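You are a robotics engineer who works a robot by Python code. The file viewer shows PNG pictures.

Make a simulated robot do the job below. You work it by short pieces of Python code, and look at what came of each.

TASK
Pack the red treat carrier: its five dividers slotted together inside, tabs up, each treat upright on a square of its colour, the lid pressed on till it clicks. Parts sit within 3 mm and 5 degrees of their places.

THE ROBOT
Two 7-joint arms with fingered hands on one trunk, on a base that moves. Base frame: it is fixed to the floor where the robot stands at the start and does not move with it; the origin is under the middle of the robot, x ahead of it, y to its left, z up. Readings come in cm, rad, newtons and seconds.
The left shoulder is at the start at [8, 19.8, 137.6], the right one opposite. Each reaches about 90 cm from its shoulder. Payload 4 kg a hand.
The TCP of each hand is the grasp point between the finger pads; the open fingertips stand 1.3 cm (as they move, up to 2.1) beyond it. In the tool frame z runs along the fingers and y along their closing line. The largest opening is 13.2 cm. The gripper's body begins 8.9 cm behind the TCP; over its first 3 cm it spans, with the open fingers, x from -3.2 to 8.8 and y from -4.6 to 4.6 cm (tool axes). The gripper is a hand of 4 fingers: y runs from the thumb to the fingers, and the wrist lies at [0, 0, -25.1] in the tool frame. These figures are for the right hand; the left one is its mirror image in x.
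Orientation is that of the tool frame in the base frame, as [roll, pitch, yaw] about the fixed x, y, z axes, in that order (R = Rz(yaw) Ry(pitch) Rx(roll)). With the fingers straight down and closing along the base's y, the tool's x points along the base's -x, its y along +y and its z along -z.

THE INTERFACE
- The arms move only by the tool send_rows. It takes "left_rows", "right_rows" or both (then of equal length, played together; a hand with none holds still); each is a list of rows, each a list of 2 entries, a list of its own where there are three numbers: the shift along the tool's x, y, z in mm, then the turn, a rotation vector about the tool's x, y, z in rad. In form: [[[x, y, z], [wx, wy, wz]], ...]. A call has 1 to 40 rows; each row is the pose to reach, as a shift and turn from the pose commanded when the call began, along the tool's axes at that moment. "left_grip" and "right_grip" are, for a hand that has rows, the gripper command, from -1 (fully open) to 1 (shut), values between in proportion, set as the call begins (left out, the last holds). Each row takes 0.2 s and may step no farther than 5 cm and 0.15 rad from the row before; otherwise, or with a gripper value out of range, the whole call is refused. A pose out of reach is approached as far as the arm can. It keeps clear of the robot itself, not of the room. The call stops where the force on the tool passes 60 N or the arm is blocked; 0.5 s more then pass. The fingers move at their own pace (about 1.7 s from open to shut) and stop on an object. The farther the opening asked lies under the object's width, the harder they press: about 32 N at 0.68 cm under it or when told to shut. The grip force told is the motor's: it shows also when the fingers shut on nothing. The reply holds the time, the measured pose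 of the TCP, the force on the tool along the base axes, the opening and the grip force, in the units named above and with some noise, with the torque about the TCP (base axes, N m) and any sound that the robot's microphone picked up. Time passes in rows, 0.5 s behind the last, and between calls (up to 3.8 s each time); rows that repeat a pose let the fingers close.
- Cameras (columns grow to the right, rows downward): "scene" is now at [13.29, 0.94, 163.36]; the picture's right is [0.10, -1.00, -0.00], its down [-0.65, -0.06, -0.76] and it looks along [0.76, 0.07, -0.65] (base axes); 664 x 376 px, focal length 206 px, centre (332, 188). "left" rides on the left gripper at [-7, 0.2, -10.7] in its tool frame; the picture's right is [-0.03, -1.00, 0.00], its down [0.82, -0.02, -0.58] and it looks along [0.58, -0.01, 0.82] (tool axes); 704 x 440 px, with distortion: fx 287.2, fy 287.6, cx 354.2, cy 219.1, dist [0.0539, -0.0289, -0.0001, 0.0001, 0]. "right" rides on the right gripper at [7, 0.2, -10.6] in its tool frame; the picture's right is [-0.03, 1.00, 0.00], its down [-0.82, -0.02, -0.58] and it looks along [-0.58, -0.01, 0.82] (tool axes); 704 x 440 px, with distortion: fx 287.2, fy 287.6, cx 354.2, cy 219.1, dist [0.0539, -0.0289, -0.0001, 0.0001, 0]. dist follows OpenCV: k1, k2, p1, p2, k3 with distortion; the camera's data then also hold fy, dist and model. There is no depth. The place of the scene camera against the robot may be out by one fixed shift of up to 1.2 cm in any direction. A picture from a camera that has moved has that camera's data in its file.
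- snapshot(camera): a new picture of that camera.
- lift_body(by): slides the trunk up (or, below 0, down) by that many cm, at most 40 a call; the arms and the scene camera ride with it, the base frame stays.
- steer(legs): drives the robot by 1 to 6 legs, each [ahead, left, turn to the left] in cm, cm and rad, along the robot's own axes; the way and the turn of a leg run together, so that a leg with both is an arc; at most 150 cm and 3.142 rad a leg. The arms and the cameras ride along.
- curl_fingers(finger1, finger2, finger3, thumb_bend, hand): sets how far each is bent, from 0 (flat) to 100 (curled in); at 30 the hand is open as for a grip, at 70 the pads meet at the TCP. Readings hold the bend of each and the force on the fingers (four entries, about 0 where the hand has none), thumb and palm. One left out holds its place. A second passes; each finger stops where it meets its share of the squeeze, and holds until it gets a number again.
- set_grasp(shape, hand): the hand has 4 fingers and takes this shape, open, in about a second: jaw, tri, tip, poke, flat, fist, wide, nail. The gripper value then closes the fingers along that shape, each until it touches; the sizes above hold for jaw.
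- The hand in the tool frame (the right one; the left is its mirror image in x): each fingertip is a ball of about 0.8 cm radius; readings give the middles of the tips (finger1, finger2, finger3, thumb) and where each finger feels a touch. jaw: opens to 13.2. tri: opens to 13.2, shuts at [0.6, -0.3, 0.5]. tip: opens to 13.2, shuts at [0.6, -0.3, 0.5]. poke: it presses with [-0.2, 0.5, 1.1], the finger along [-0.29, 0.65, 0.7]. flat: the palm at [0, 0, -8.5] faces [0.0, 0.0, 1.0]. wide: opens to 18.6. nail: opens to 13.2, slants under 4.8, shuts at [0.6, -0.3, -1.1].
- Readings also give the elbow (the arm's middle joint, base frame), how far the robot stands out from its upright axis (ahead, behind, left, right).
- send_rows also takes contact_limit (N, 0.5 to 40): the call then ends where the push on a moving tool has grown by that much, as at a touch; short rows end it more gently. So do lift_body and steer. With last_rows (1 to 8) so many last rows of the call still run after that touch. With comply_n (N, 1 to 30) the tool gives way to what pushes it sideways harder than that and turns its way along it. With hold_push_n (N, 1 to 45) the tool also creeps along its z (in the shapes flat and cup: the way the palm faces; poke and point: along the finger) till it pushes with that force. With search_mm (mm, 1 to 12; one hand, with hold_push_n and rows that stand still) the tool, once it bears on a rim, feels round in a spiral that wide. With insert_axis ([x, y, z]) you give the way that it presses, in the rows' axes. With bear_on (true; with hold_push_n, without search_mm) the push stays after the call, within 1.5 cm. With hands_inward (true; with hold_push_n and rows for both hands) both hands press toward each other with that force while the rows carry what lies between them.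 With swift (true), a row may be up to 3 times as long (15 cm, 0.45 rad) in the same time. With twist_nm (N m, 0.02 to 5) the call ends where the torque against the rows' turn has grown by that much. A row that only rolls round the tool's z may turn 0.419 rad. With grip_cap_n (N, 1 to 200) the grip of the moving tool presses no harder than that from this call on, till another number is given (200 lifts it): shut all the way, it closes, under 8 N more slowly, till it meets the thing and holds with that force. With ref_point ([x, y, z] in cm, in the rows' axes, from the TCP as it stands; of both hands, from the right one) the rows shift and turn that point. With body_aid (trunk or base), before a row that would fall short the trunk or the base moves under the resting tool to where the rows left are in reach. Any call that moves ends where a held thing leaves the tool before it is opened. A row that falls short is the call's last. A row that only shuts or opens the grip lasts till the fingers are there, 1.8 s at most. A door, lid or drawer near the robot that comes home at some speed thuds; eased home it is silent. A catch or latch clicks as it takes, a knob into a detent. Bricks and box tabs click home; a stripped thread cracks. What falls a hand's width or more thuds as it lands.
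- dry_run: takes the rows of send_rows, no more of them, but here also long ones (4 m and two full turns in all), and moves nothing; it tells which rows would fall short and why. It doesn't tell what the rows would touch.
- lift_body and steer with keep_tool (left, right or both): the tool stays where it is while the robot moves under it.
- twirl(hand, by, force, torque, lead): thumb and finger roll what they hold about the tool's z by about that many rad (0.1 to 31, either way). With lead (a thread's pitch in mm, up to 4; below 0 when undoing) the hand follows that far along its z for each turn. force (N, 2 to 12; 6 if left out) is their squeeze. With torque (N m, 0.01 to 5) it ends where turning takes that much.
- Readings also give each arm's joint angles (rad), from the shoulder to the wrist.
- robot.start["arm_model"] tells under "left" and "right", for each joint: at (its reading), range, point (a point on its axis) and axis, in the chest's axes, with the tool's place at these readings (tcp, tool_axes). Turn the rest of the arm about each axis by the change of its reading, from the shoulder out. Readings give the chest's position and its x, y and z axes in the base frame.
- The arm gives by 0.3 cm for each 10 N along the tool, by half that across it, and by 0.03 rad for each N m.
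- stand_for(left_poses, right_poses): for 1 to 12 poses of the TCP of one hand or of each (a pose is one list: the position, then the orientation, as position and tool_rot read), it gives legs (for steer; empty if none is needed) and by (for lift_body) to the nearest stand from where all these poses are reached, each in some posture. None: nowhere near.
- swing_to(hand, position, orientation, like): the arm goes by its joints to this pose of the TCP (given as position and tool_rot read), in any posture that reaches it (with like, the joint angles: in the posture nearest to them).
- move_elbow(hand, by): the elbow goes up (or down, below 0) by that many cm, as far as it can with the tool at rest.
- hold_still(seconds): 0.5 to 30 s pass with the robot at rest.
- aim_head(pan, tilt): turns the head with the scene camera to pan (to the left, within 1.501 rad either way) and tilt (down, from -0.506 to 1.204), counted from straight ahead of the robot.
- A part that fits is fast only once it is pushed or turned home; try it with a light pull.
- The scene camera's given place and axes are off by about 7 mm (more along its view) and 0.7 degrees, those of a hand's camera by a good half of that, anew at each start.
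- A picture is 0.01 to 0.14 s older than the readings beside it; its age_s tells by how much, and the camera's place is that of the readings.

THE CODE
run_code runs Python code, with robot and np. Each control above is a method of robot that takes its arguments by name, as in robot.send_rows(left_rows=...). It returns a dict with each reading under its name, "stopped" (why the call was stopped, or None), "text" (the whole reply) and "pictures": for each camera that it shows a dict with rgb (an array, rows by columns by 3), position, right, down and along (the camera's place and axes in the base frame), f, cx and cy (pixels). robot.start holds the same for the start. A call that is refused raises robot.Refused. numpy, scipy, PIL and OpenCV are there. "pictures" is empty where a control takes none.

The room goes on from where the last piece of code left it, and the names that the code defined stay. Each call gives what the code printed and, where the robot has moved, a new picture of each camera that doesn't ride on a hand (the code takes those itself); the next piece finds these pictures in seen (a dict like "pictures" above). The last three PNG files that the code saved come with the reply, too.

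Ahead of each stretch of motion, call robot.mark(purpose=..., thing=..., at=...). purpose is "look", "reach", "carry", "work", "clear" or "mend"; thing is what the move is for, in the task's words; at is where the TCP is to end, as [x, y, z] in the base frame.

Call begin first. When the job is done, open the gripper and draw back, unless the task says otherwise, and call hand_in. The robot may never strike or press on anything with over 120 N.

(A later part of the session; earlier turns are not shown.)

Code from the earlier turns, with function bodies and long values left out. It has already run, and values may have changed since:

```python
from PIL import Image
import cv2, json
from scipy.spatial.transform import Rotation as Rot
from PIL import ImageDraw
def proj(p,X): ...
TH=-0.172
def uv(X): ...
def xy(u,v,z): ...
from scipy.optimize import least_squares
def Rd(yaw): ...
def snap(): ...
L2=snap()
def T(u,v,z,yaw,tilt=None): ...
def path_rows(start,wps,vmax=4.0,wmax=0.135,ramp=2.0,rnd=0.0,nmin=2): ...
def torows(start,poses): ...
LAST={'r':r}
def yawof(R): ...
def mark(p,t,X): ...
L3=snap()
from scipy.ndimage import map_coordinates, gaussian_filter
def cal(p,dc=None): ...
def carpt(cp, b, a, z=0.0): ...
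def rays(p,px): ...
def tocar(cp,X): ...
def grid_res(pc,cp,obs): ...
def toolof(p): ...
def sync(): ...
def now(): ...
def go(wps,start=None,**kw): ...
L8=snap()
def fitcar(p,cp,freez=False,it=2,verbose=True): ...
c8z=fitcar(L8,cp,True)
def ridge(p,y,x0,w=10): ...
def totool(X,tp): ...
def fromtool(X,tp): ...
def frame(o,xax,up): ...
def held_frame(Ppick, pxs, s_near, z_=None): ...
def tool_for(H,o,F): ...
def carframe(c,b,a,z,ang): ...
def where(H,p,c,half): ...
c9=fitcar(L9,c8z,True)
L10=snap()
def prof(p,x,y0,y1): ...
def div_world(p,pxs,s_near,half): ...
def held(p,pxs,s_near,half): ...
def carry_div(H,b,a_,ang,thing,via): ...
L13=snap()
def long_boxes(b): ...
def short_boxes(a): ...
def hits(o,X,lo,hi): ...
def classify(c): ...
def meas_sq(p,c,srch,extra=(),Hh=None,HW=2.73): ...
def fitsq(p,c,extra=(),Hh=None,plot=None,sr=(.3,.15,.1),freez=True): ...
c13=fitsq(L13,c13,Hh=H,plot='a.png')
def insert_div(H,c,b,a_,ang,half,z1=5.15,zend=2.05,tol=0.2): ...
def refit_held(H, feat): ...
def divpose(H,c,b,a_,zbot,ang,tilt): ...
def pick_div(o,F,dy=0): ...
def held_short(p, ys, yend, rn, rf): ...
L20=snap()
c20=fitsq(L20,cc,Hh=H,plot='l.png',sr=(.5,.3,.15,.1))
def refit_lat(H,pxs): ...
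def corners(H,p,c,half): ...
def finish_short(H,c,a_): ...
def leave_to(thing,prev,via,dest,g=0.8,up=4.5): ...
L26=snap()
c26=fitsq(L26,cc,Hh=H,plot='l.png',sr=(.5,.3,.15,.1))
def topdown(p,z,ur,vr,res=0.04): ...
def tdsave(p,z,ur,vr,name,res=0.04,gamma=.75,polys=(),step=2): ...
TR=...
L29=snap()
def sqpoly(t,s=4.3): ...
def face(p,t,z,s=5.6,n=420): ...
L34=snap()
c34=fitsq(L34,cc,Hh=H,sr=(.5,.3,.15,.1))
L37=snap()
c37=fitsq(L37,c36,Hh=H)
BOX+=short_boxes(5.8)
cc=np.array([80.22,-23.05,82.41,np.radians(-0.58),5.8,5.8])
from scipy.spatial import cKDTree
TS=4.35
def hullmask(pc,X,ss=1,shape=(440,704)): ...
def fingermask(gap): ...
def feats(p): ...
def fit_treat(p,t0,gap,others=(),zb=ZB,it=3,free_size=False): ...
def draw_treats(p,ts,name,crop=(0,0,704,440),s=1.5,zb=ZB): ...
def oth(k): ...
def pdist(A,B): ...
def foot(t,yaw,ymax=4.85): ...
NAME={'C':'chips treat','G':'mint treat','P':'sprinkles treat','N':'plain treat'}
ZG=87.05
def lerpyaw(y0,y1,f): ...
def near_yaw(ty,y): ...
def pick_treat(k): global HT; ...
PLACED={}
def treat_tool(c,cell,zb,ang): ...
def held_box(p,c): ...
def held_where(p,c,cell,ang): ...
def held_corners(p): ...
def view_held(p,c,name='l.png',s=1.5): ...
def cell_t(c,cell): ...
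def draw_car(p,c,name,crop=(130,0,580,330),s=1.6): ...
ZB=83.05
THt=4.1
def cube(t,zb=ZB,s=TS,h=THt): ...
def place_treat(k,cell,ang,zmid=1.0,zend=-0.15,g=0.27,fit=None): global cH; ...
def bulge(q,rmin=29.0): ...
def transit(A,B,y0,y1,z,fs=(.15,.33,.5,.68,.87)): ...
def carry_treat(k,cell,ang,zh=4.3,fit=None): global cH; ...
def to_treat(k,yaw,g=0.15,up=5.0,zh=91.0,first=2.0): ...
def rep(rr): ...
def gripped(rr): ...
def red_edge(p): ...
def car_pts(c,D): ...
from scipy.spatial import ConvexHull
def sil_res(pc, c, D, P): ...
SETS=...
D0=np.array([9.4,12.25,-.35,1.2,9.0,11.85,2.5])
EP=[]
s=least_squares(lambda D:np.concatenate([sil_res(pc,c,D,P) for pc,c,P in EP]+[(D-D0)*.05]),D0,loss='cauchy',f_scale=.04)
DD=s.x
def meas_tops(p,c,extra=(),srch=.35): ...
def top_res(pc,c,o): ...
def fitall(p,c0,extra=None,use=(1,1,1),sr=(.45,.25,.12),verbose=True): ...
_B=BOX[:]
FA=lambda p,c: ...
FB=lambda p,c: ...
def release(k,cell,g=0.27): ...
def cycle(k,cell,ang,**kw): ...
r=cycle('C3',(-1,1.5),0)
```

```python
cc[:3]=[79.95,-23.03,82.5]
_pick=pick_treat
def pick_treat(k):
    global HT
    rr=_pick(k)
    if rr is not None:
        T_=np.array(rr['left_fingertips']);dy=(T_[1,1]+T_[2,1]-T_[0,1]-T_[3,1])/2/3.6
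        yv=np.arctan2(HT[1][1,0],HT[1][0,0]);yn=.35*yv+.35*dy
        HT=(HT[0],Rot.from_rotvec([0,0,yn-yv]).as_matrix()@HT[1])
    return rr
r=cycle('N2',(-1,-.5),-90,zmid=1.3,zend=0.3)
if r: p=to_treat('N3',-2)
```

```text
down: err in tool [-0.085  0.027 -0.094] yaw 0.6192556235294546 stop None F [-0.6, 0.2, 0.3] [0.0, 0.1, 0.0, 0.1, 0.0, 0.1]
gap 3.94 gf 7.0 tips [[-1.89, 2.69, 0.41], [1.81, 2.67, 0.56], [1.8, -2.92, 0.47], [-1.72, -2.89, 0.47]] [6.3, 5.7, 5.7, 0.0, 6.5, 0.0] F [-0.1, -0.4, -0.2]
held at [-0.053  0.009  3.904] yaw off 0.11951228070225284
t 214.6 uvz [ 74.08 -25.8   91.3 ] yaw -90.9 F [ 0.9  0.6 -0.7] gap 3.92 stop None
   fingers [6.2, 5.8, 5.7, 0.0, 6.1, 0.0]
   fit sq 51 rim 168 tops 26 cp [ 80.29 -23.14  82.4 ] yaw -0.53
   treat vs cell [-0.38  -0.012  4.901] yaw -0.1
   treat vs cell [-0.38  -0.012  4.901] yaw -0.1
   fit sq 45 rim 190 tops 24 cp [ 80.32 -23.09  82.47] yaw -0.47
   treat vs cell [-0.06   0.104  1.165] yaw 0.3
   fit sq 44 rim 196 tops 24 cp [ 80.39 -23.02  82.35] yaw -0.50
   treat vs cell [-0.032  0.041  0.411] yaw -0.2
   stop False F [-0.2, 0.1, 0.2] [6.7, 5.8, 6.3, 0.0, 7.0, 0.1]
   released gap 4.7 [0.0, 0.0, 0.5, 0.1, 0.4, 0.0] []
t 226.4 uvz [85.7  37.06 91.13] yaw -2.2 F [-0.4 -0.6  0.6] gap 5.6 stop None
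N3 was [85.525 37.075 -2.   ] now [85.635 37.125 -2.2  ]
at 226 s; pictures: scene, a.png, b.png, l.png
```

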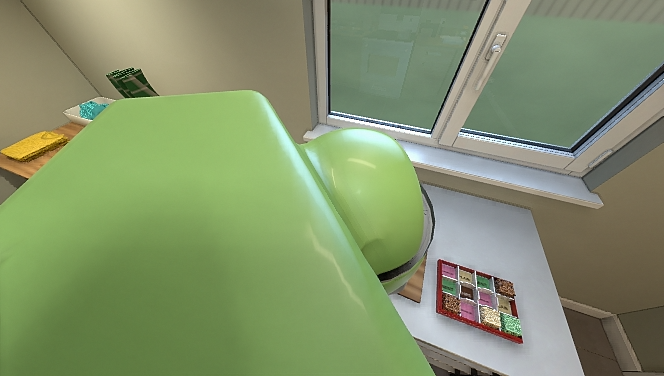

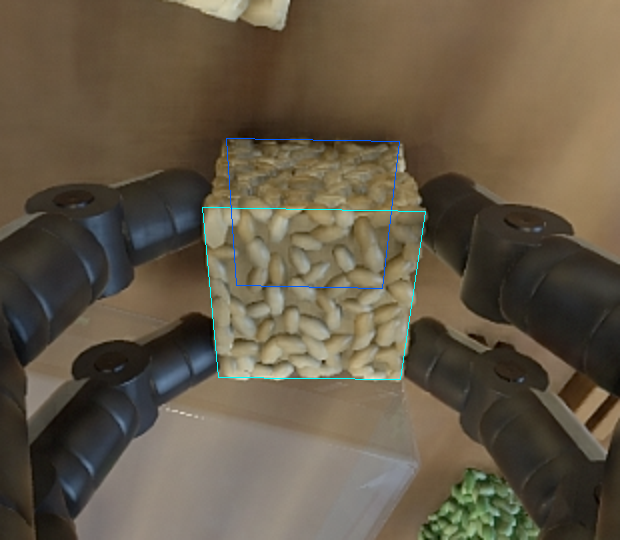

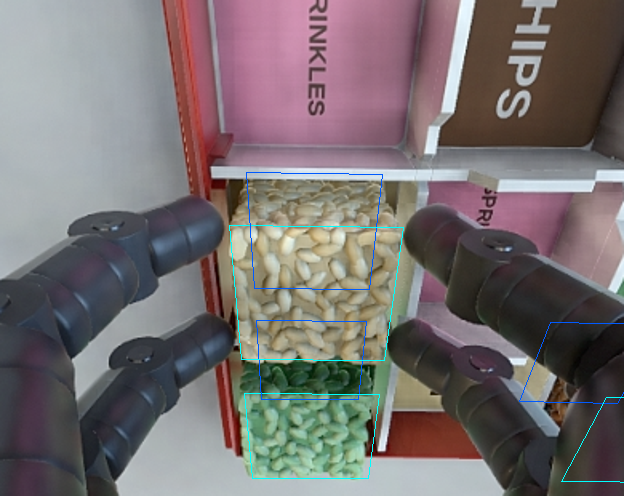

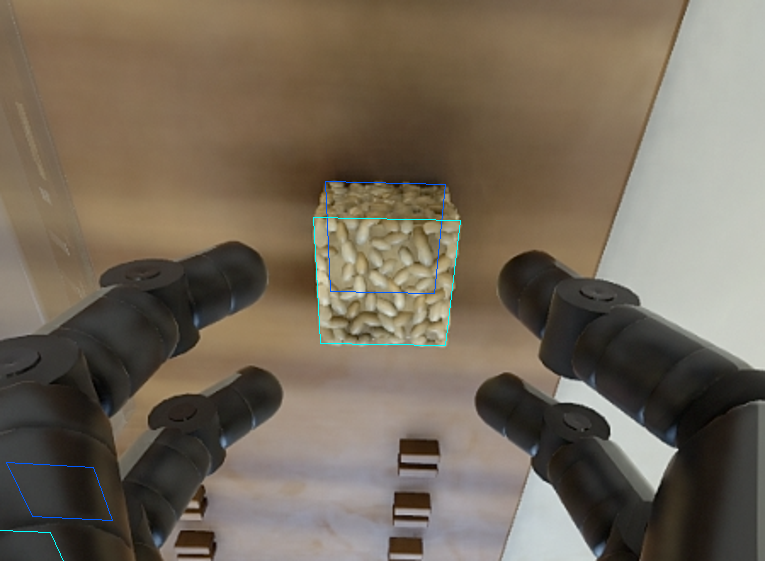

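```python
cc[:3]=[80.22,-23.05,82.43]
def cycle(k,cell,ang,**kw):
    rr=pick_treat(k)
    if not gripped(rr): print('CHECK GRIP');return None
    rr=carry_treat(k,cell,ang,fit=FA)
    if not gripped(rr) or rr['stopped'] or 'out of reach' in rr['text']: print('CHECK CARRY');return None
    p=snap();e=tocar(cH,fromtool(HT[0],toolof(p)))[0]-[cell[0]*5.8,cell[1]*5.8,0]
    if np.abs(e[:2]).max()>1.0 or np.abs(cH[:2]-cc[:2]).max()>0.55: print('CHECK POSE');return None
    return place_treat(k,cell,ang,fit=FB,**kw)
import os
def only(*names):
    for n in ('a.png','b.png','c.png','l.png'):
        if n not in names and os.path.exists(n): os.remove(n)
r=cycle('N3',(1,.5),0)
if r: p=to_treat('G1',-96);only('b.png','l.png')
```

```text
down: err in tool [ 0.201 -0.049  0.15 ] yaw -0.11016192906762168 stop None F [0.6, 0.5, 0.5] [0.0, 0.1, 0.0, 0.1, 0.0, 0.1]
gap 3.9 gf 7.3 tips [[-1.77, 2.79, 0.42], [1.76, 2.76, 0.45], [1.76, -2.86, 0.46], [-1.79, -2.68, 0.47]] [6.4, 5.9, 5.8, 0.0, 6.6, 0.1] F [0.7, -0.7, -0.3]
held at [-0.049  0.123  3.789] yaw off -0.08493500776921081
t 236.4 uvz [ 85.8  -19.98  90.58] yaw -1.1 F [-0.6  0.8  0.3] gap 3.89 stop None
   fingers [6.2, 5.7, 5.6, 0.0, 6.4, 0.0]
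   fit sq 39 rim 145 tops 32 cp [ 80.12 -22.94  82.52] yaw -0.53
   treat vs cell [-0.233  0.063  4.236] yaw 0.0
   fit sq 37 rim 119 tops 31 cp [ 80.21 -23.06  82.52] yaw -0.58
   treat vs cell [ 0.028 -0.026  0.978] yaw -0.0
   fit sq 43 rim 128 tops 30 cp [ 80.29 -23.12  82.58] yaw -0.55
   treat vs cell [-0.019 -0.118  0.081] yaw -0.1
   stop False F [0.0, -0.6, 1.0] [7.1, 6.8, 6.1, 0.0, 8.1, 0.1]
   released gap 4.75 [0.0, 0.0, 0.1, 0.1, 0.1, 0.1] []
t 246.3 uvz [99.56 19.02 90.97] yaw -96.1 F [-0.2  0.2  0.3] gap 5.59 stop None
G1 was [99.625 19.25  -6.   ] now [99.675 19.325 -6.5  ]
at 246 s; pictures: scene, b.png, l.png
```

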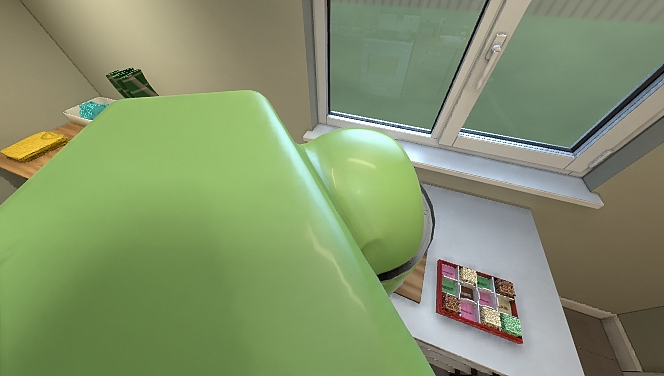

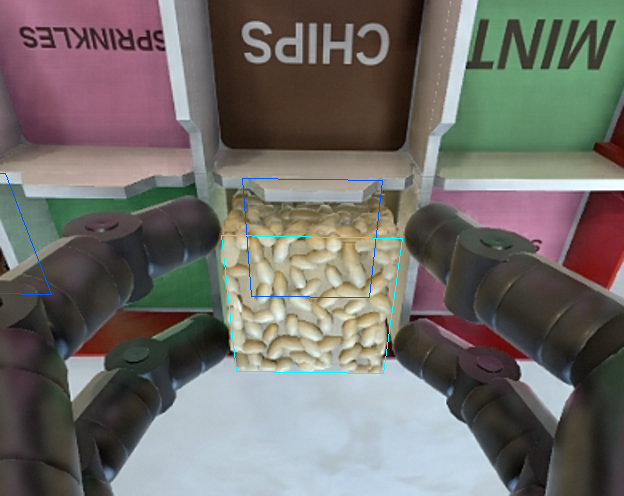

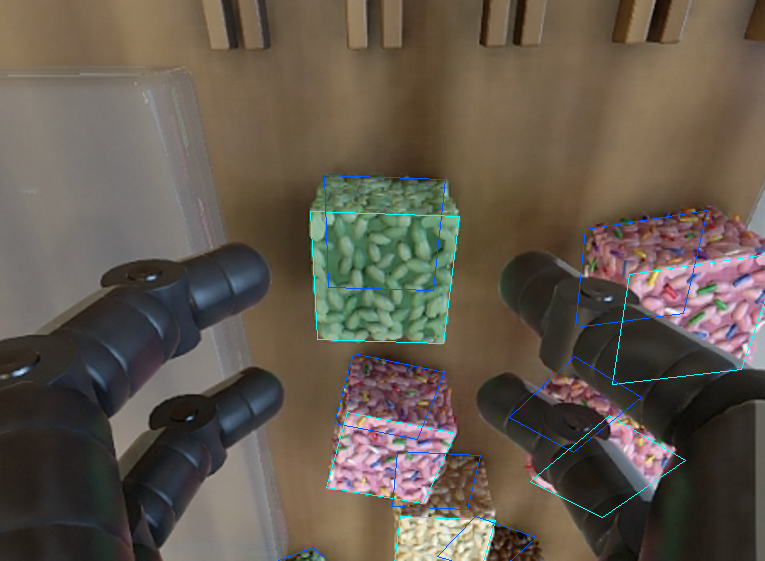

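```python
r=cycle('G1',(1,-.5),-90,zmid=1.3,zend=0.3)
if r: p=to_treat('P1',-86);only('b.png','l.png')
```

```text
down: err in tool [ 0.33   0.073 -0.008] yaw 0.05610507831104883 stop None F [0.1, -0.1, 0.9] [0.0, 0.0, 0.0, 0.0, 0.0, 0.1]
gap 3.88 gf 6.6 tips [[-1.8, 2.78, 0.54], [1.74, 2.77, 0.48], [1.76, -2.89, 0.45], [-1.84, -2.7, 0.54]] [6.0, 6.1, 5.8, 0.0, 6.4, 0.0] F [-0.5, -0.4, 0.3]
held at [-0.023  0.12   3.678] yaw off -0.917510955261946
t 255.2 uvz [ 86.15 -25.81  90.83] yaw -90.6 F [ 0.9  0.3 -0.3] gap 3.86 stop None
   fingers [6.3, 6.3, 6.0, 0.0, 6.6, 0.0]
   fit sq 26 rim 129 tops 17 cp [ 80.36 -23.08  82.45] yaw -0.30
   treat vs cell [-0.025 -0.032  4.616] yaw -0.0
   fit sq 20 rim 135 tops 16 cp [ 80.29 -23.01  82.35] yaw -0.41
   treat vs cell [0.017 0.015 1.407] yaw 0.1
   fit sq 18 rim 121 tops 13 cp [ 80.4  -22.98  82.38] yaw -0.40
   treat vs cell [ 0.079 -0.005  0.618] yaw 0.1
   stop True F [0.4, -0.1, -0.1] [7.2, 7.3, 6.6, 0.1, 7.3, 0.0]
   released gap 4.71 [1.9, 3.5, 0.0, 0.0, 0.1, 0.1] []
t 265.4 uvz [109.66  16.7   90.96] yaw -86.1 F [0.9 0.1 0.6] gap 5.48 stop None
P1 was [109.675  16.95    4.   ] now [109.9    17.075   5.   ]
at 265 s; pictures: scene, b.png, l.png
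```

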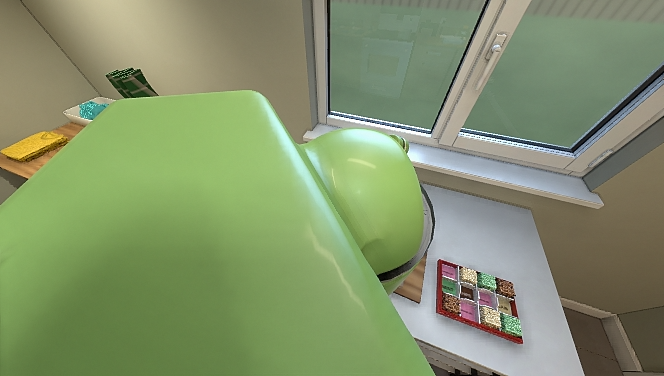

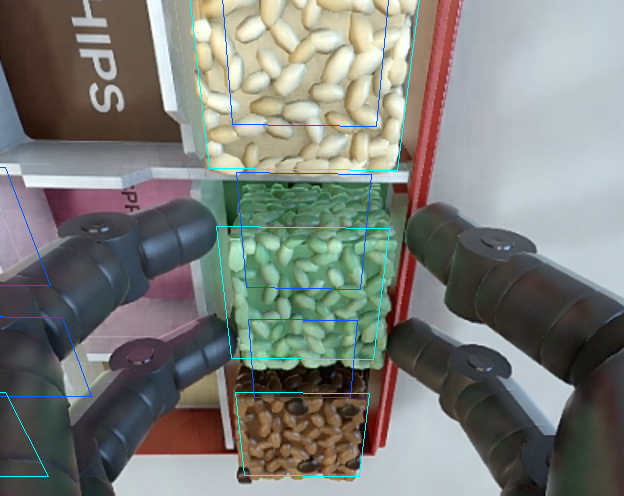

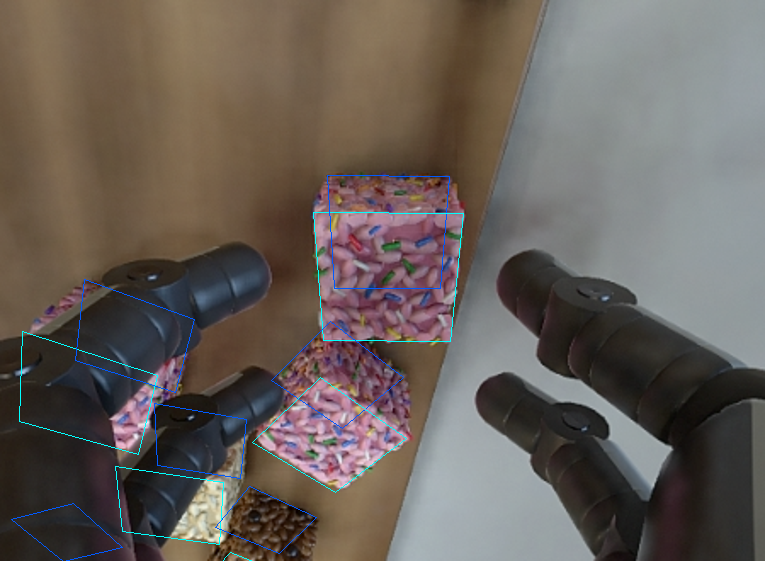

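```python
def fit_z(p,t0,gap,others=(),zb=ZB,mg=.3,zsig=None):
    pc=cal(p);Fe=feats(p);fm=fingermask(gap)>0;ign=fm.copy();rng=np.random.default_rng(0);x=np.r_[t0[:2],t0[2]/20,zb]
    for o_ in others: ign|=cv2.dilate(hullmask(pc,o_),np.ones((5,5)))>0
    t=t0;inner=(hullmask(pc,cube(t,zb+mg/2,TS-2*mg,THt-mg/2))>200)&~fm
    ring=(hullmask(pc,cube(t,zb,TS+2*mg+2.2))>0)&~(hullmask(pc,cube(t,zb,TS+2*mg))>0)&~ign
    A,B=Fe[inner],Fe[ring];n=min(len(A),len(B),2500);A=A[rng.choice(len(A),n,False)];B=B[rng.choice(len(B),n,False)]
    reg=(hullmask(pc,cube(t,zb,TS+2*mg+1.2))>0)&~ign;_,ix=cKDTree(np.vstack([A,B])).query(Fe[reg],11);w=np.zeros((440,704),np.float32);w[reg]=(ix<n).mean(1)*2-1
    dv=xy(t[0],t[1],zb+2)-pc['position'];dv=uv(dv/dv[2]);dirs=[np.eye(4)[i] for i in range(3)]+[np.array([dv[0],dv[1],0,1.])]
    f=lambda x:-(hullmask(pc,cube([x[0],x[1],x[2]*20],x[3]))*w).sum()/255;best=f(x)
    for stp in(.12,.05,.02):
        imp=True
        while imp:
            imp=False
            for d in dirs:
                for sg in(-1,1):
                    y=x+sg*stp*d;v=f(y)
                    if v<best-1e-6:x,best,imp=y,v,True
    return [x[0],x[1],x[2]*20],x[3]
PICS={}
def pick_treat(k):
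    global HT
    a,R=now();t=TR[k];yw=near_yaw(t[2],yawof(R));tg=T(t[0],t[1],ZG+.1,yw)
    rr=go([(tg[0]+[0,0,2.2],tg[1]),tg],vmax=0.9,ramp=1,rnd=.6,contact_limit=5,quiet=True)
    p=snap();tp=toolof(p);t=fit_treat(p,t,rr['left_finger_gap'],oth(k),it=2);t2,z2=fit_z(p,t,rr['left_finger_gap'],oth(k));zm=(z2+ZB)/2;t=(np.array(t)+t2)/2
    e=totool(xy(t[0],t[1],zm+4.0),tp);print('down: err in tool',e,'zfit %.2f'%z2,'stop',rr['stopped'],rr['left_finger forces'])
    if rr['stopped']: draw_treats(p,[t],'l.png',(130,0,580,330),2);return None
    if abs(e[0])>0.17 or abs(e[1])>0.3 or abs(e[2])>0.25:
        go([T(t[0],t[1],zm+4.0,yw)],vmax=0.3,ramp=.5,quiet=True,left_grip=0.24)
    rr=robot.send_rows(left_rows=[[[0,0,0],[0,0,0]]],left_grip=1,grip_cap_n=7);LAST['r']=rr
    print('gap',rr['left_finger_gap'],rr['left_finger forces'])
    p=snap();PICS['held'+k]=p;tp=toolof(p);t=fit_treat(p,t,rr['left_finger_gap']+.2,oth(k),it=2);t2,z2=fit_z(p,t,rr['left_finger_gap']+.2,oth(k))
    h1,h2=totool(xy(t[0],t[1],ZB),tp),totool(xy(t2[0],t2[1],z2),tp);T_=np.array(rr['left_fingertips'])
    yv=np.radians(near_yaw(t[2],yawof(tp[1]))-yawof(tp[1]));print('held at',h1,h2,'tips y %.2f'%T_[:,1].mean(),'yaw off %.1f'%np.degrees(yv))
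    HT=((h1+h2)/2,tp[1].T@Rot.from_euler('z',TH+np.radians(yawof(tp[1]))+.4*yv).as_matrix())
    draw_treats(p,[t2],'a.png',(200,60,510,330),2,zb=z2);return rr
def check_placed(p,c,cells,gap):
    for q in cells:
        t0=cell_t(c,q);ot=[cube(cell_t(c,w),c[2]) for w in PLACED if w!=q]
        Fc=face(p,t0,c[2]+THt,s=6.0,n=300);im=Image.fromarray(Fc);d=ImageDraw.Draw(im);h=TS/2*50;d.rectangle([150-h,150-h,150+h,150+h],outline=(0,255,255));d.text((3,3),str(q),fill=(255,255,0))
        yield np.array(im)
r=pick_treat('P1')
if gripped(r):
    r=carry_treat('P1',(1,1.5),-90,fit=FA);p=snap();PICS['hovP1']=p
    Image.fromarray(np.hstack(list(check_placed(p,cH,[(1,-.5),(1,-1.5),(-1,1.5)],4)))).save('b.png')
```

```text
down: err in tool [ 0.196  0.061 -0.149] zfit 83.20 stop None [0.0, 0.0, 0.0, 0.0, 0.0, 0.1]
gap 3.88 [6.2, 5.7, 5.5, 0.0, 6.5, 0.1]
held at [0.049 0.01  4.112] [-0.035  0.017  3.872] tips y 0.03 yaw off 2.3
t 274.4 uvz [ 86.39 -14.53  90.85] yaw -91.4 F [ 0.7  0.7 -0.3] gap 3.91 stop None
   fingers [6.1, 5.8, 5.5, 0.0, 6.4, 0.0]
   fit sq 17 rim 120 tops 18 cp [ 80.26 -23.11  82.38] yaw -0.51
   treat vs cell [ 0.237 -0.266  4.286] yaw 0.1
at 274 s; pictures: scene, a.png, l.png, b.png
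```

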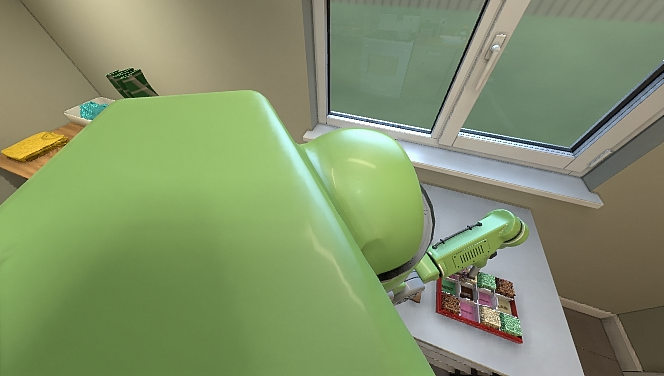

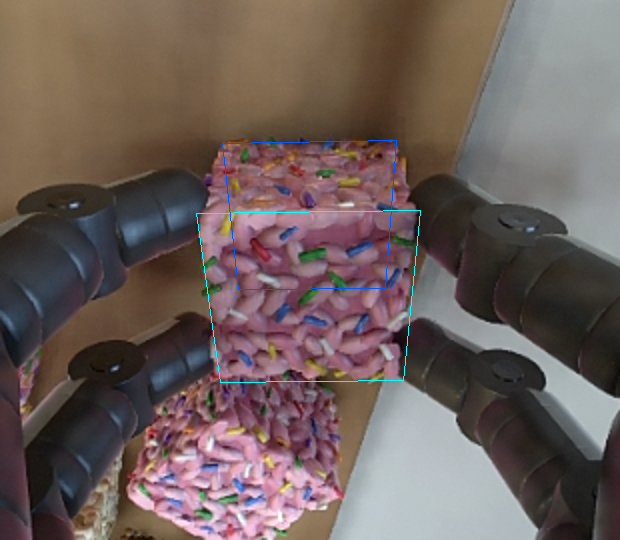

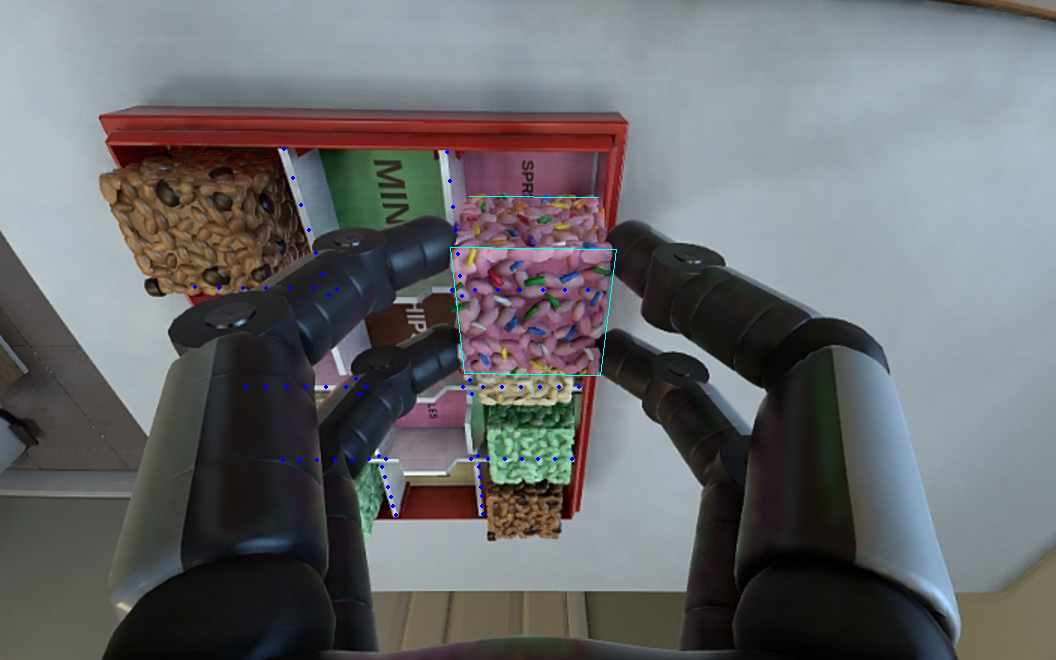

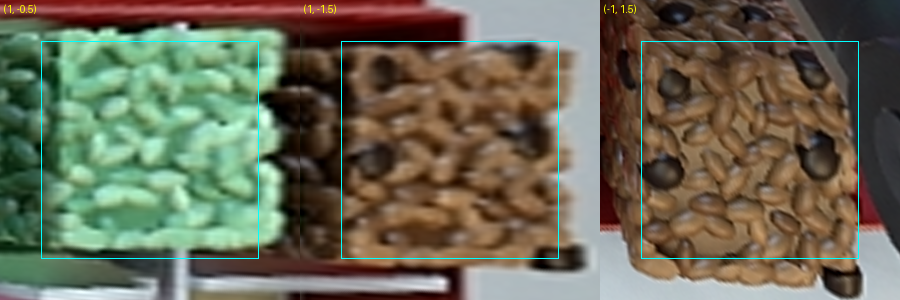

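```python
ZB=83.0;THt=4.25
def cube(t,zb=ZB,s=TS,h=THt):
    P=np.array(sqpoly(t,s));return np.array([xy(u,v,z) for z in(zb,zb+h) for u,v in P])
fit_treat.__defaults__=((),ZB,3,False);fit_z.__defaults__=((),ZB,.3,None)
def offs(p,c,cells,gap):
    out={}
    for q in cells:
        t0=cell_t(c,q);Fc=face(p,t0,c[2]+THt,s=6.0,n=240);out[q]=Fc
    ims=[]
    for q,Fc in out.items():
        im=Image.fromarray(Fc);d=ImageDraw.Draw(im);h=TS/2*40;d.rectangle([120-h,120-h,120+h,120+h],outline=(0,255,255));d.text((3,3),str(q),fill=(255,255,0));ims.append(np.array(im))
    return np.hstack(ims)
r=place_treat('P1',(1,1.5),-90,fit=FB)
if r:
    PICS['relP1']=snap()
    a,R=now();mark('reach','sprinkles treat',xy(*TR['P2'][:2],ZG))
    r=go([(a+[0,0,4.5],R),T(83.5,-12,95,-92)],vmax=2.5,rnd=.6,ramp=1.5)
    p=snap();PICS['upP1']=p;c=fitall(p,cc,[]);draw_car(p,c,'l.png',(0,0,704,440),2)
    Image.fromarray(offs(p,c,[(1,1.5),(1,.5),(1,-.5),(1,-1.5),(-1,1.5)],4.7)).save('a.png')
```

```text
fit sq 6 rim 137 tops 9 cp [ 80.3  -23.02  82.37] yaw -0.58
   treat vs cell [-0.061  0.211  0.89 ] yaw 0.0
   fit sq 5 rim 135 tops 8 cp [ 80.22 -23.14  82.42] yaw -0.51
   treat vs cell [-0.032 -0.06   0.135] yaw 0.1
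   stop False F [0.4, 0.7, 4.0] [6.6, 6.0, 5.8, 0.0, 6.9, 0.0]
   released gap 4.71 [0.0, 0.1, 0.8, 0.0, 0.0, 0.0] []
t 280.4 uvz [ 83.46 -11.87  94.97] yaw -92.0 F [ 0.5 -0.4  0.5] gap 4.81 stop None
   fit sq 40 rim 98 tops 37 cp [ 80.34 -23.02  82.27] yaw -0.50
at 280 s; pictures: scene, b.png, l.png, a.png
```

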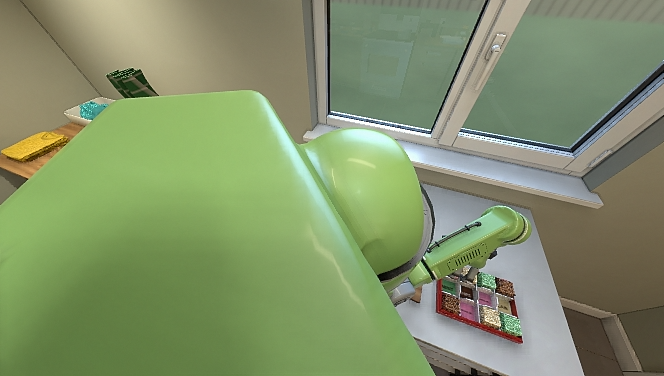

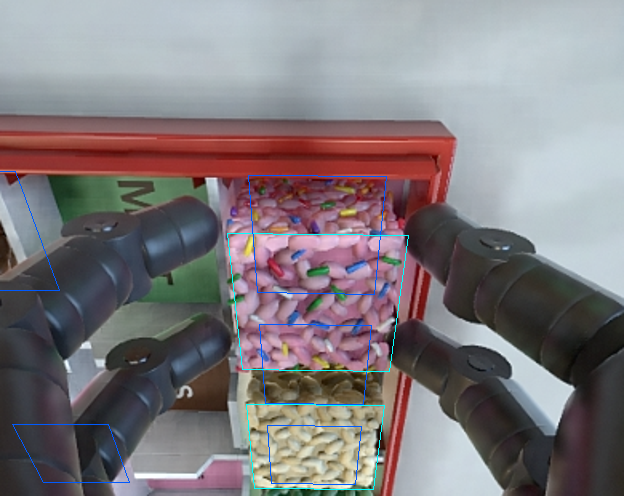

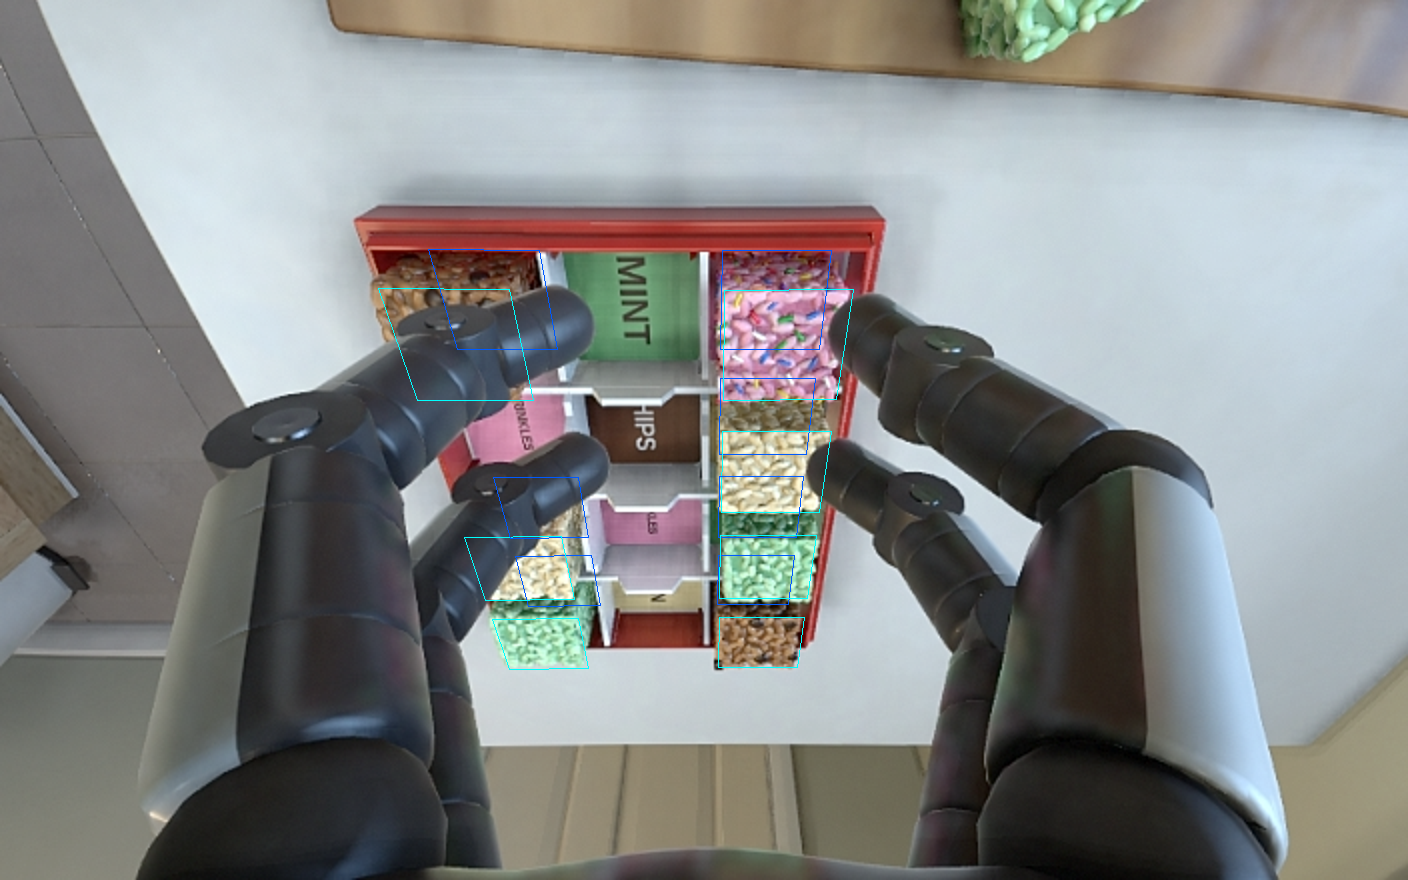

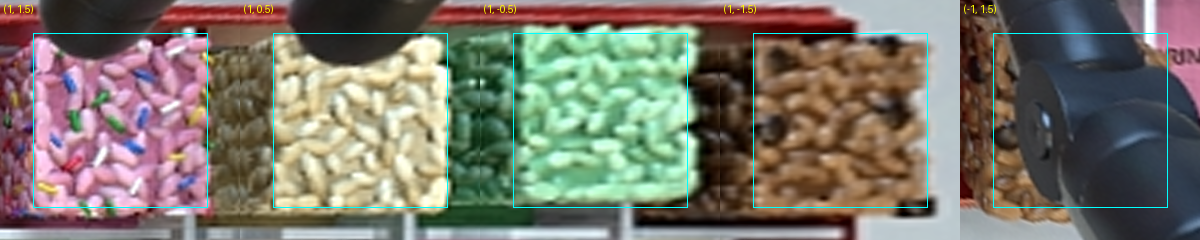

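```python
def to_treat(k,yaw,g=0.15,up=5.0,zh=91.0,first=2.0):
    a,R=now();y0=yawof(R);y0=y0-360 if y0>120 else y0;t=TR[k];A=uv(a);mark('reach',NAME[k[0]],xy(t[0],t[1],ZG));B=np.array([t[0],t[1]])
    wp=([(np.r_[a[:2],max(a[2]+up,91.0)],R)] if up else [])+transit(A,B,y0,yaw,93.3)+[T(*B,zh+1.8,yaw),T(*B,zh,yaw)]
    st=now();ps=path_rows(st,wp,3.6,0.135,2.5,0.7)
    if first and up:
        n=next(i for i,(q,_) in enumerate(ps) if q[2]>a[2]+first)+1
        rr=robot.send_rows(left_rows=torows(st,ps[:n]));st=ps[n-1];ps=ps[n:]
    rr=robot.send_rows(left_rows=torows(st,ps+[ps[-1]]),left_grip=g,grip_cap_n=7);rep(rr)
    p=snap();PICS['hov'+k]=p;tt=fit_treat(p,t,rr['left_finger_gap'],oth(k));print(k,'was',np.array(t),'now',tt);TR[k]=list(tt)
    draw_treats(p,TR.values(),'l.png',(130,0,580,330),1.7);return p
p=to_treat('P2',-128,up=0);only('l.png')
```

```text
t 283.9 uvz [108.23  10.17  91.09] yaw -127.9 F [-0.8  0.3 -0.5] gap 5.58 stop None
P2 was [108.225  10.075 -37.7  ] now [108.475  10.15  -37.7  ]
at 284 s; pictures: scene, l.png
```

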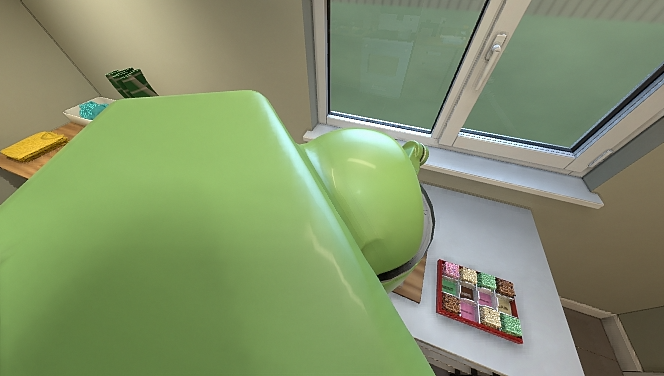

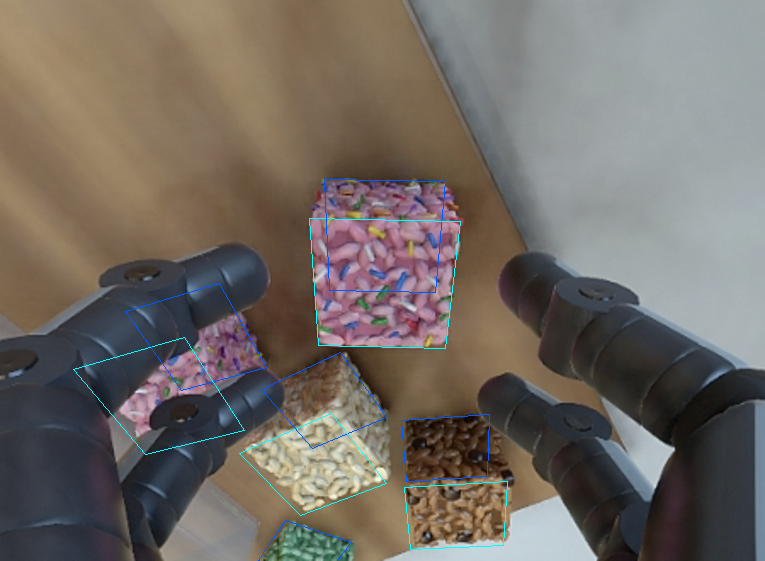

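```python
r=cycle('P2',(-1,.5),-90,zmid=1.4,zend=0.45)
p=snap();PICS['relP2']=p;c=fitall(p,cH,[],sr=(.3,.15,.1))
Image.fromarray(offs(p,c,[(-1,1.5),(-1,.5),(-1,-.5),(-1,-1.5)],4.7)).save('a.png');draw_car(p,c,'l.png',(0,0,704,440),1.5);only('a.png','l.png')
```

```text
down: err in tool [0.04  0.086 0.184] zfit 82.96 stop None [0.1, 0.0, 0.0, 0.1, 0.0, 0.0]
gap 3.99 [6.0, 6.5, 6.0, 0.0, 6.5, 0.0]
held at [0.021 0.075 4.141] [0.053 0.047 4.191] tips y -0.02 yaw off 0.2
t 292.2 uvz [ 74.77 -19.81  91.31] yaw -90.9 F [-0.3  0.1 -0.2] gap 3.99 stop None
   fingers [6.0, 5.9, 5.7, 0.0, 6.4, 0.0]
   fit sq 30 rim 139 tops 13 cp [ 80.2  -23.06  82.3 ] yaw -0.63
   treat vs cell [0.147 0.121 4.612] yaw -0.3
   fit sq 27 rim 162 tops 12 cp [ 80.28 -23.1   82.43] yaw -0.65
   treat vs cell [-0.019 -0.111  1.277] yaw 0.2
   fit sq 21 rim 167 tops 12 cp [ 80.31 -23.09  82.44] yaw -0.53
   treat vs cell [0.02  0.018 0.597] yaw -0.2
   stop False F [0.6, 0.2, -0.8] [5.9, 6.0, 5.7, 0.0, 6.3, 0.1]
   released gap 4.69 [0.1, 0.0, 0.0, 0.0, 0.0, 0.0] []
   fit sq 25 rim 161 tops 13 cp [ 80.16 -22.98  82.46] yaw -0.68
at 297 s; pictures: scene, a.png, l.png
```

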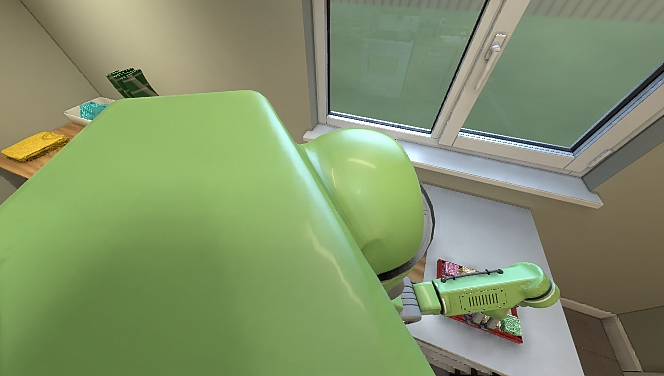

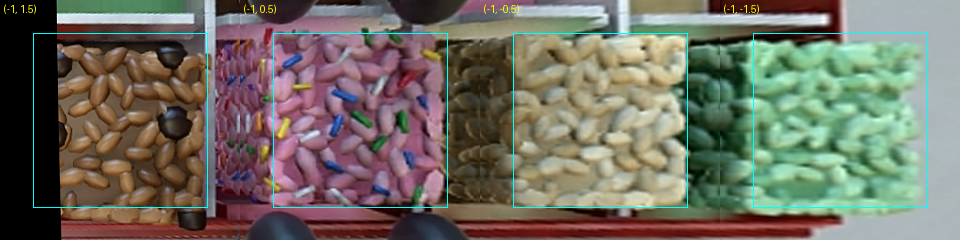

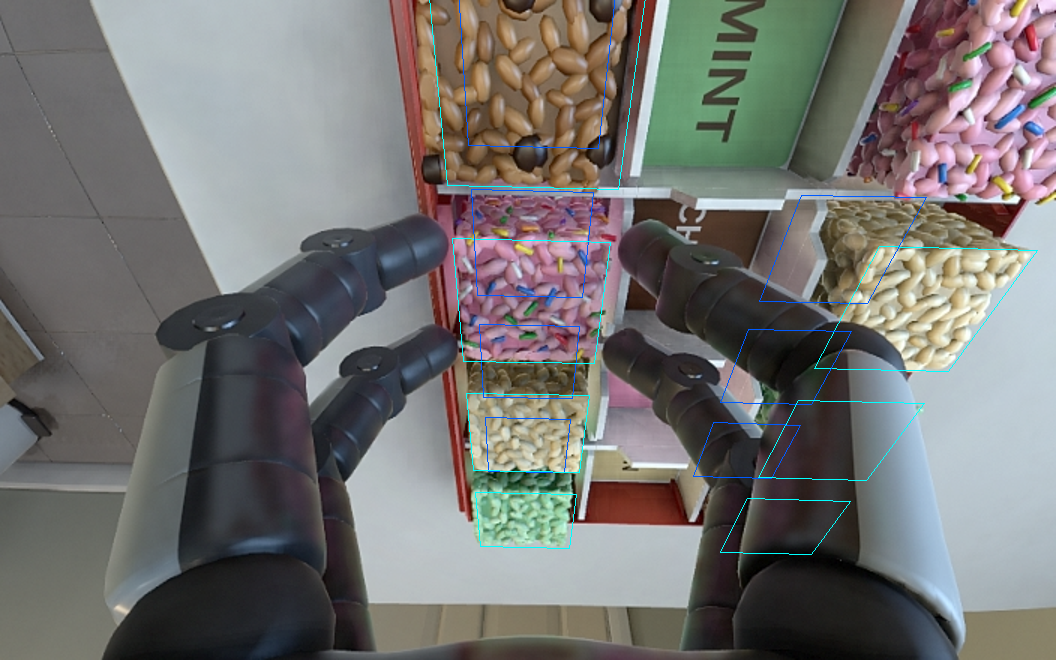

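```python
def tcp_car(c,b,a,z,ang=-90): 
    X=carpt(c,b,a,z);return X,Rd(TH+c[3]+np.radians(ang))
def recentre(cell,off,zg=4.05):
    global HT,cH
    k=PLACED[cell];b0,a0=cell[0]*5.8,cell[1]*5.8;p=snap();c=fitall(p,cc,[],verbose=False);a,R=toolof(p)
    mark('mend',NAME[k[0]]+' off its square',tcp_car(c,b0,a0,zg)[0]);up=carpt(c,0,0,6.9)[2]
    go([(np.r_[a[:2],up],R),tcp_car(c,b0+off[0],a0+off[1],6.9),tcp_car(c,b0+off[0],a0+off[1],5.9)],vmax=2.0,rnd=.4,ramp=1.5,quiet=True,left_grip=0.19)
    p=snap();c=fitall(p,c,[],verbose=False);print('above',tocar(c,toolof(p)[0])[0]-[b0,a0,0]);im0=offs(p,c,[cell],5)
    rr=go([tcp_car(c,b0+off[0],a0+off[1],zg)],vmax=.6,ramp=1,contact_limit=4,quiet=True)
    if rr['stopped']: rep(rr)
    rr=robot.send_rows(left_rows=[[[0,0,0],[0,0,0]]],left_grip=1,grip_cap_n=5);LAST['r']=rr;print('gap',rr['left_finger_gap'],rr['left_finger forces'],'tips y',np.array(rr['left_fingertips'])[:,1].mean())
    p=snap();cH=fitall(p,c,[],verbose=False);print('tcp',tocar(cH,toolof(p)[0])[0]-[b0,a0,0])
    Image.fromarray(np.hstack([im0,offs(p,cH,[cell],5)])).resize((960,480),Image.BICUBIC).save('a.png');return rr
r=recentre((-1,1.5),(-.38,.05));only('a.png')
```

```text
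above [-0.527 -0.027  5.935]
gap 3.96 [4.4, 4.4, 3.2, 0.1, 4.3, 0.1] tips y -0.007499999999999951
tcp [-0.273  0.083  3.89 ]
at 301 s; pictures: scene, a.png
```

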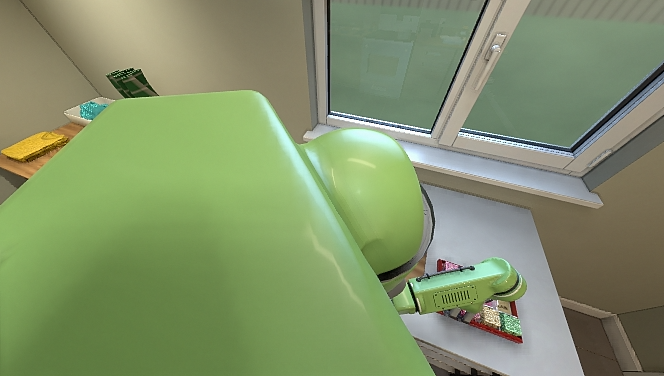

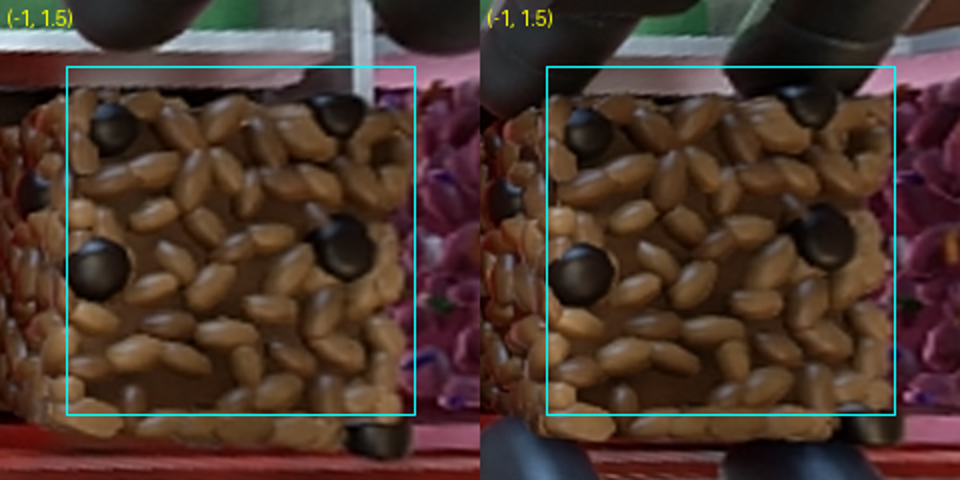

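```python
def shift_held(cell,d):
    global cH
    p=snap();a,R=toolof(p);c=cH;t0=tocar(c,a)[0];D=carpt(c,d[0],d[1])-carpt(c,0,0)
    rr=go([(a+[0,0,.2],R),(a+D+[0,0,.2],R),(a+D,R)],vmax=.2,ramp=.5,contact_limit=4,quiet=True)
    p=snap();cH=fitall(p,c,[],verbose=False);m=tocar(cH,toolof(p)[0])[0]-t0;print('moved',m,rr['stopped'])
    if np.abs(m[:2]-d).max()>0.13:
        a,R=toolof(p);D=(carpt(c,*(np.array(d)-m[:2]))-carpt(c,0,0))*.8;go([(a+D,R)],vmax=.15,ramp=.5,quiet=True)
        p=snap();cH=fitall(p,c,[],verbose=False);print('moved',tocar(cH,toolof(p)[0])[0]-t0)
    mark('clear',NAME[PLACED[cell][0]],now()[0]+[0,0,3])
    rr=robot.send_rows(left_rows=[[[0,0,0],[0,0,0]]],left_grip=.22);LAST['r']=rr;print(rr['left_finger forces'])
    p=snap();cH=fitall(p,cH,[],verbose=False);Image.fromarray(offs(p,cH,[cell],5)).resize((480,480),Image.BICUBIC).save('b.png')
shift_held((-1,1.5),(.33,-.06))
r=recentre((-1,-1.5),(-.19,.15));only('a.png','b.png')
```

```text
moved [ 0.305 -0.081  0.015] None
[3.2, 3.3, 0.0, 0.1, 0.0, 0.0]
above [-0.408  0.069  6.003]
gap 3.93 [4.8, 4.3, 4.1, 0.0, 5.2, 0.0] tips y -0.039999999999999925
tcp [-0.379  0.261  3.985]
at 309 s; pictures: scene, b.png, a.png
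```

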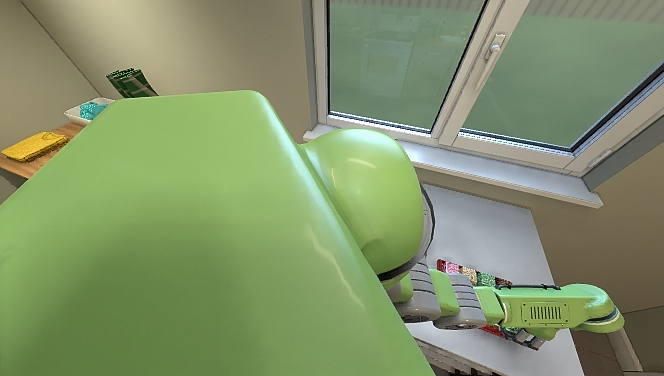

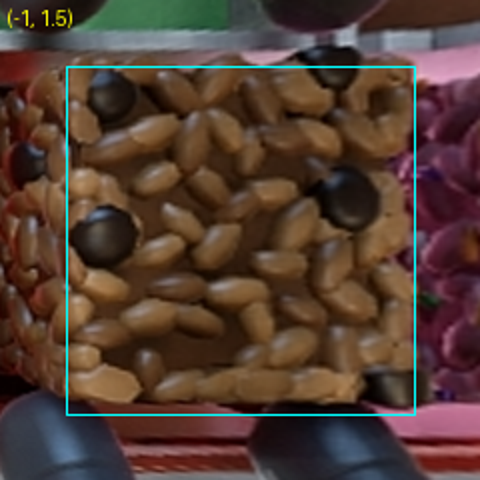

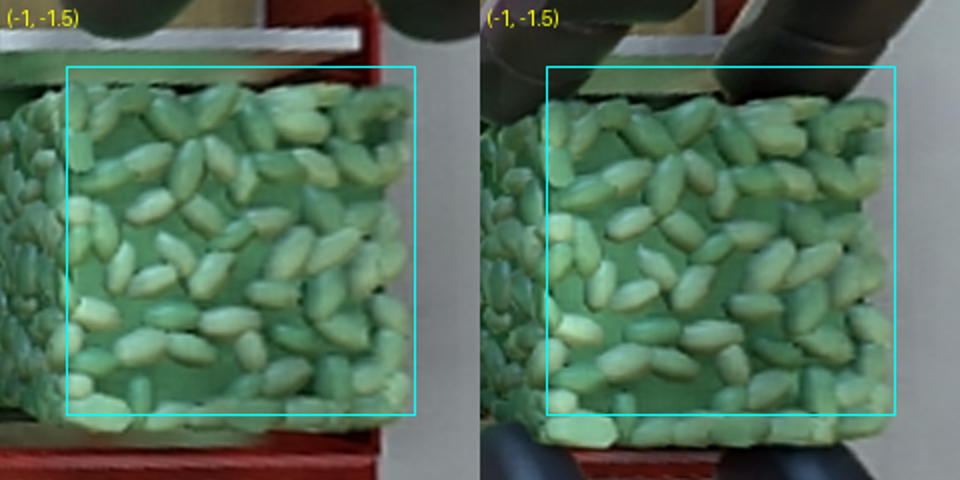

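```python
shift_held((-1,-1.5),(.34,-.09))
r=recentre((1,-.5),(.16,-.2),zg=4.38);only('a.png','b.png')
```

```text
moved [ 0.401 -0.205  0.016] None
[0.0, 0.0, 0.0, 0.0, 0.1, 0.0]
above [ 0.166 -0.188  5.98 ]
gap 3.91 [6.4, 4.8, 4.1, 0.0, 4.2, 0.0] tips y 0.22250000000000003
tcp [ 0.14  -0.224  4.42 ]
at 316 s; pictures: scene, b.png, a.png
```

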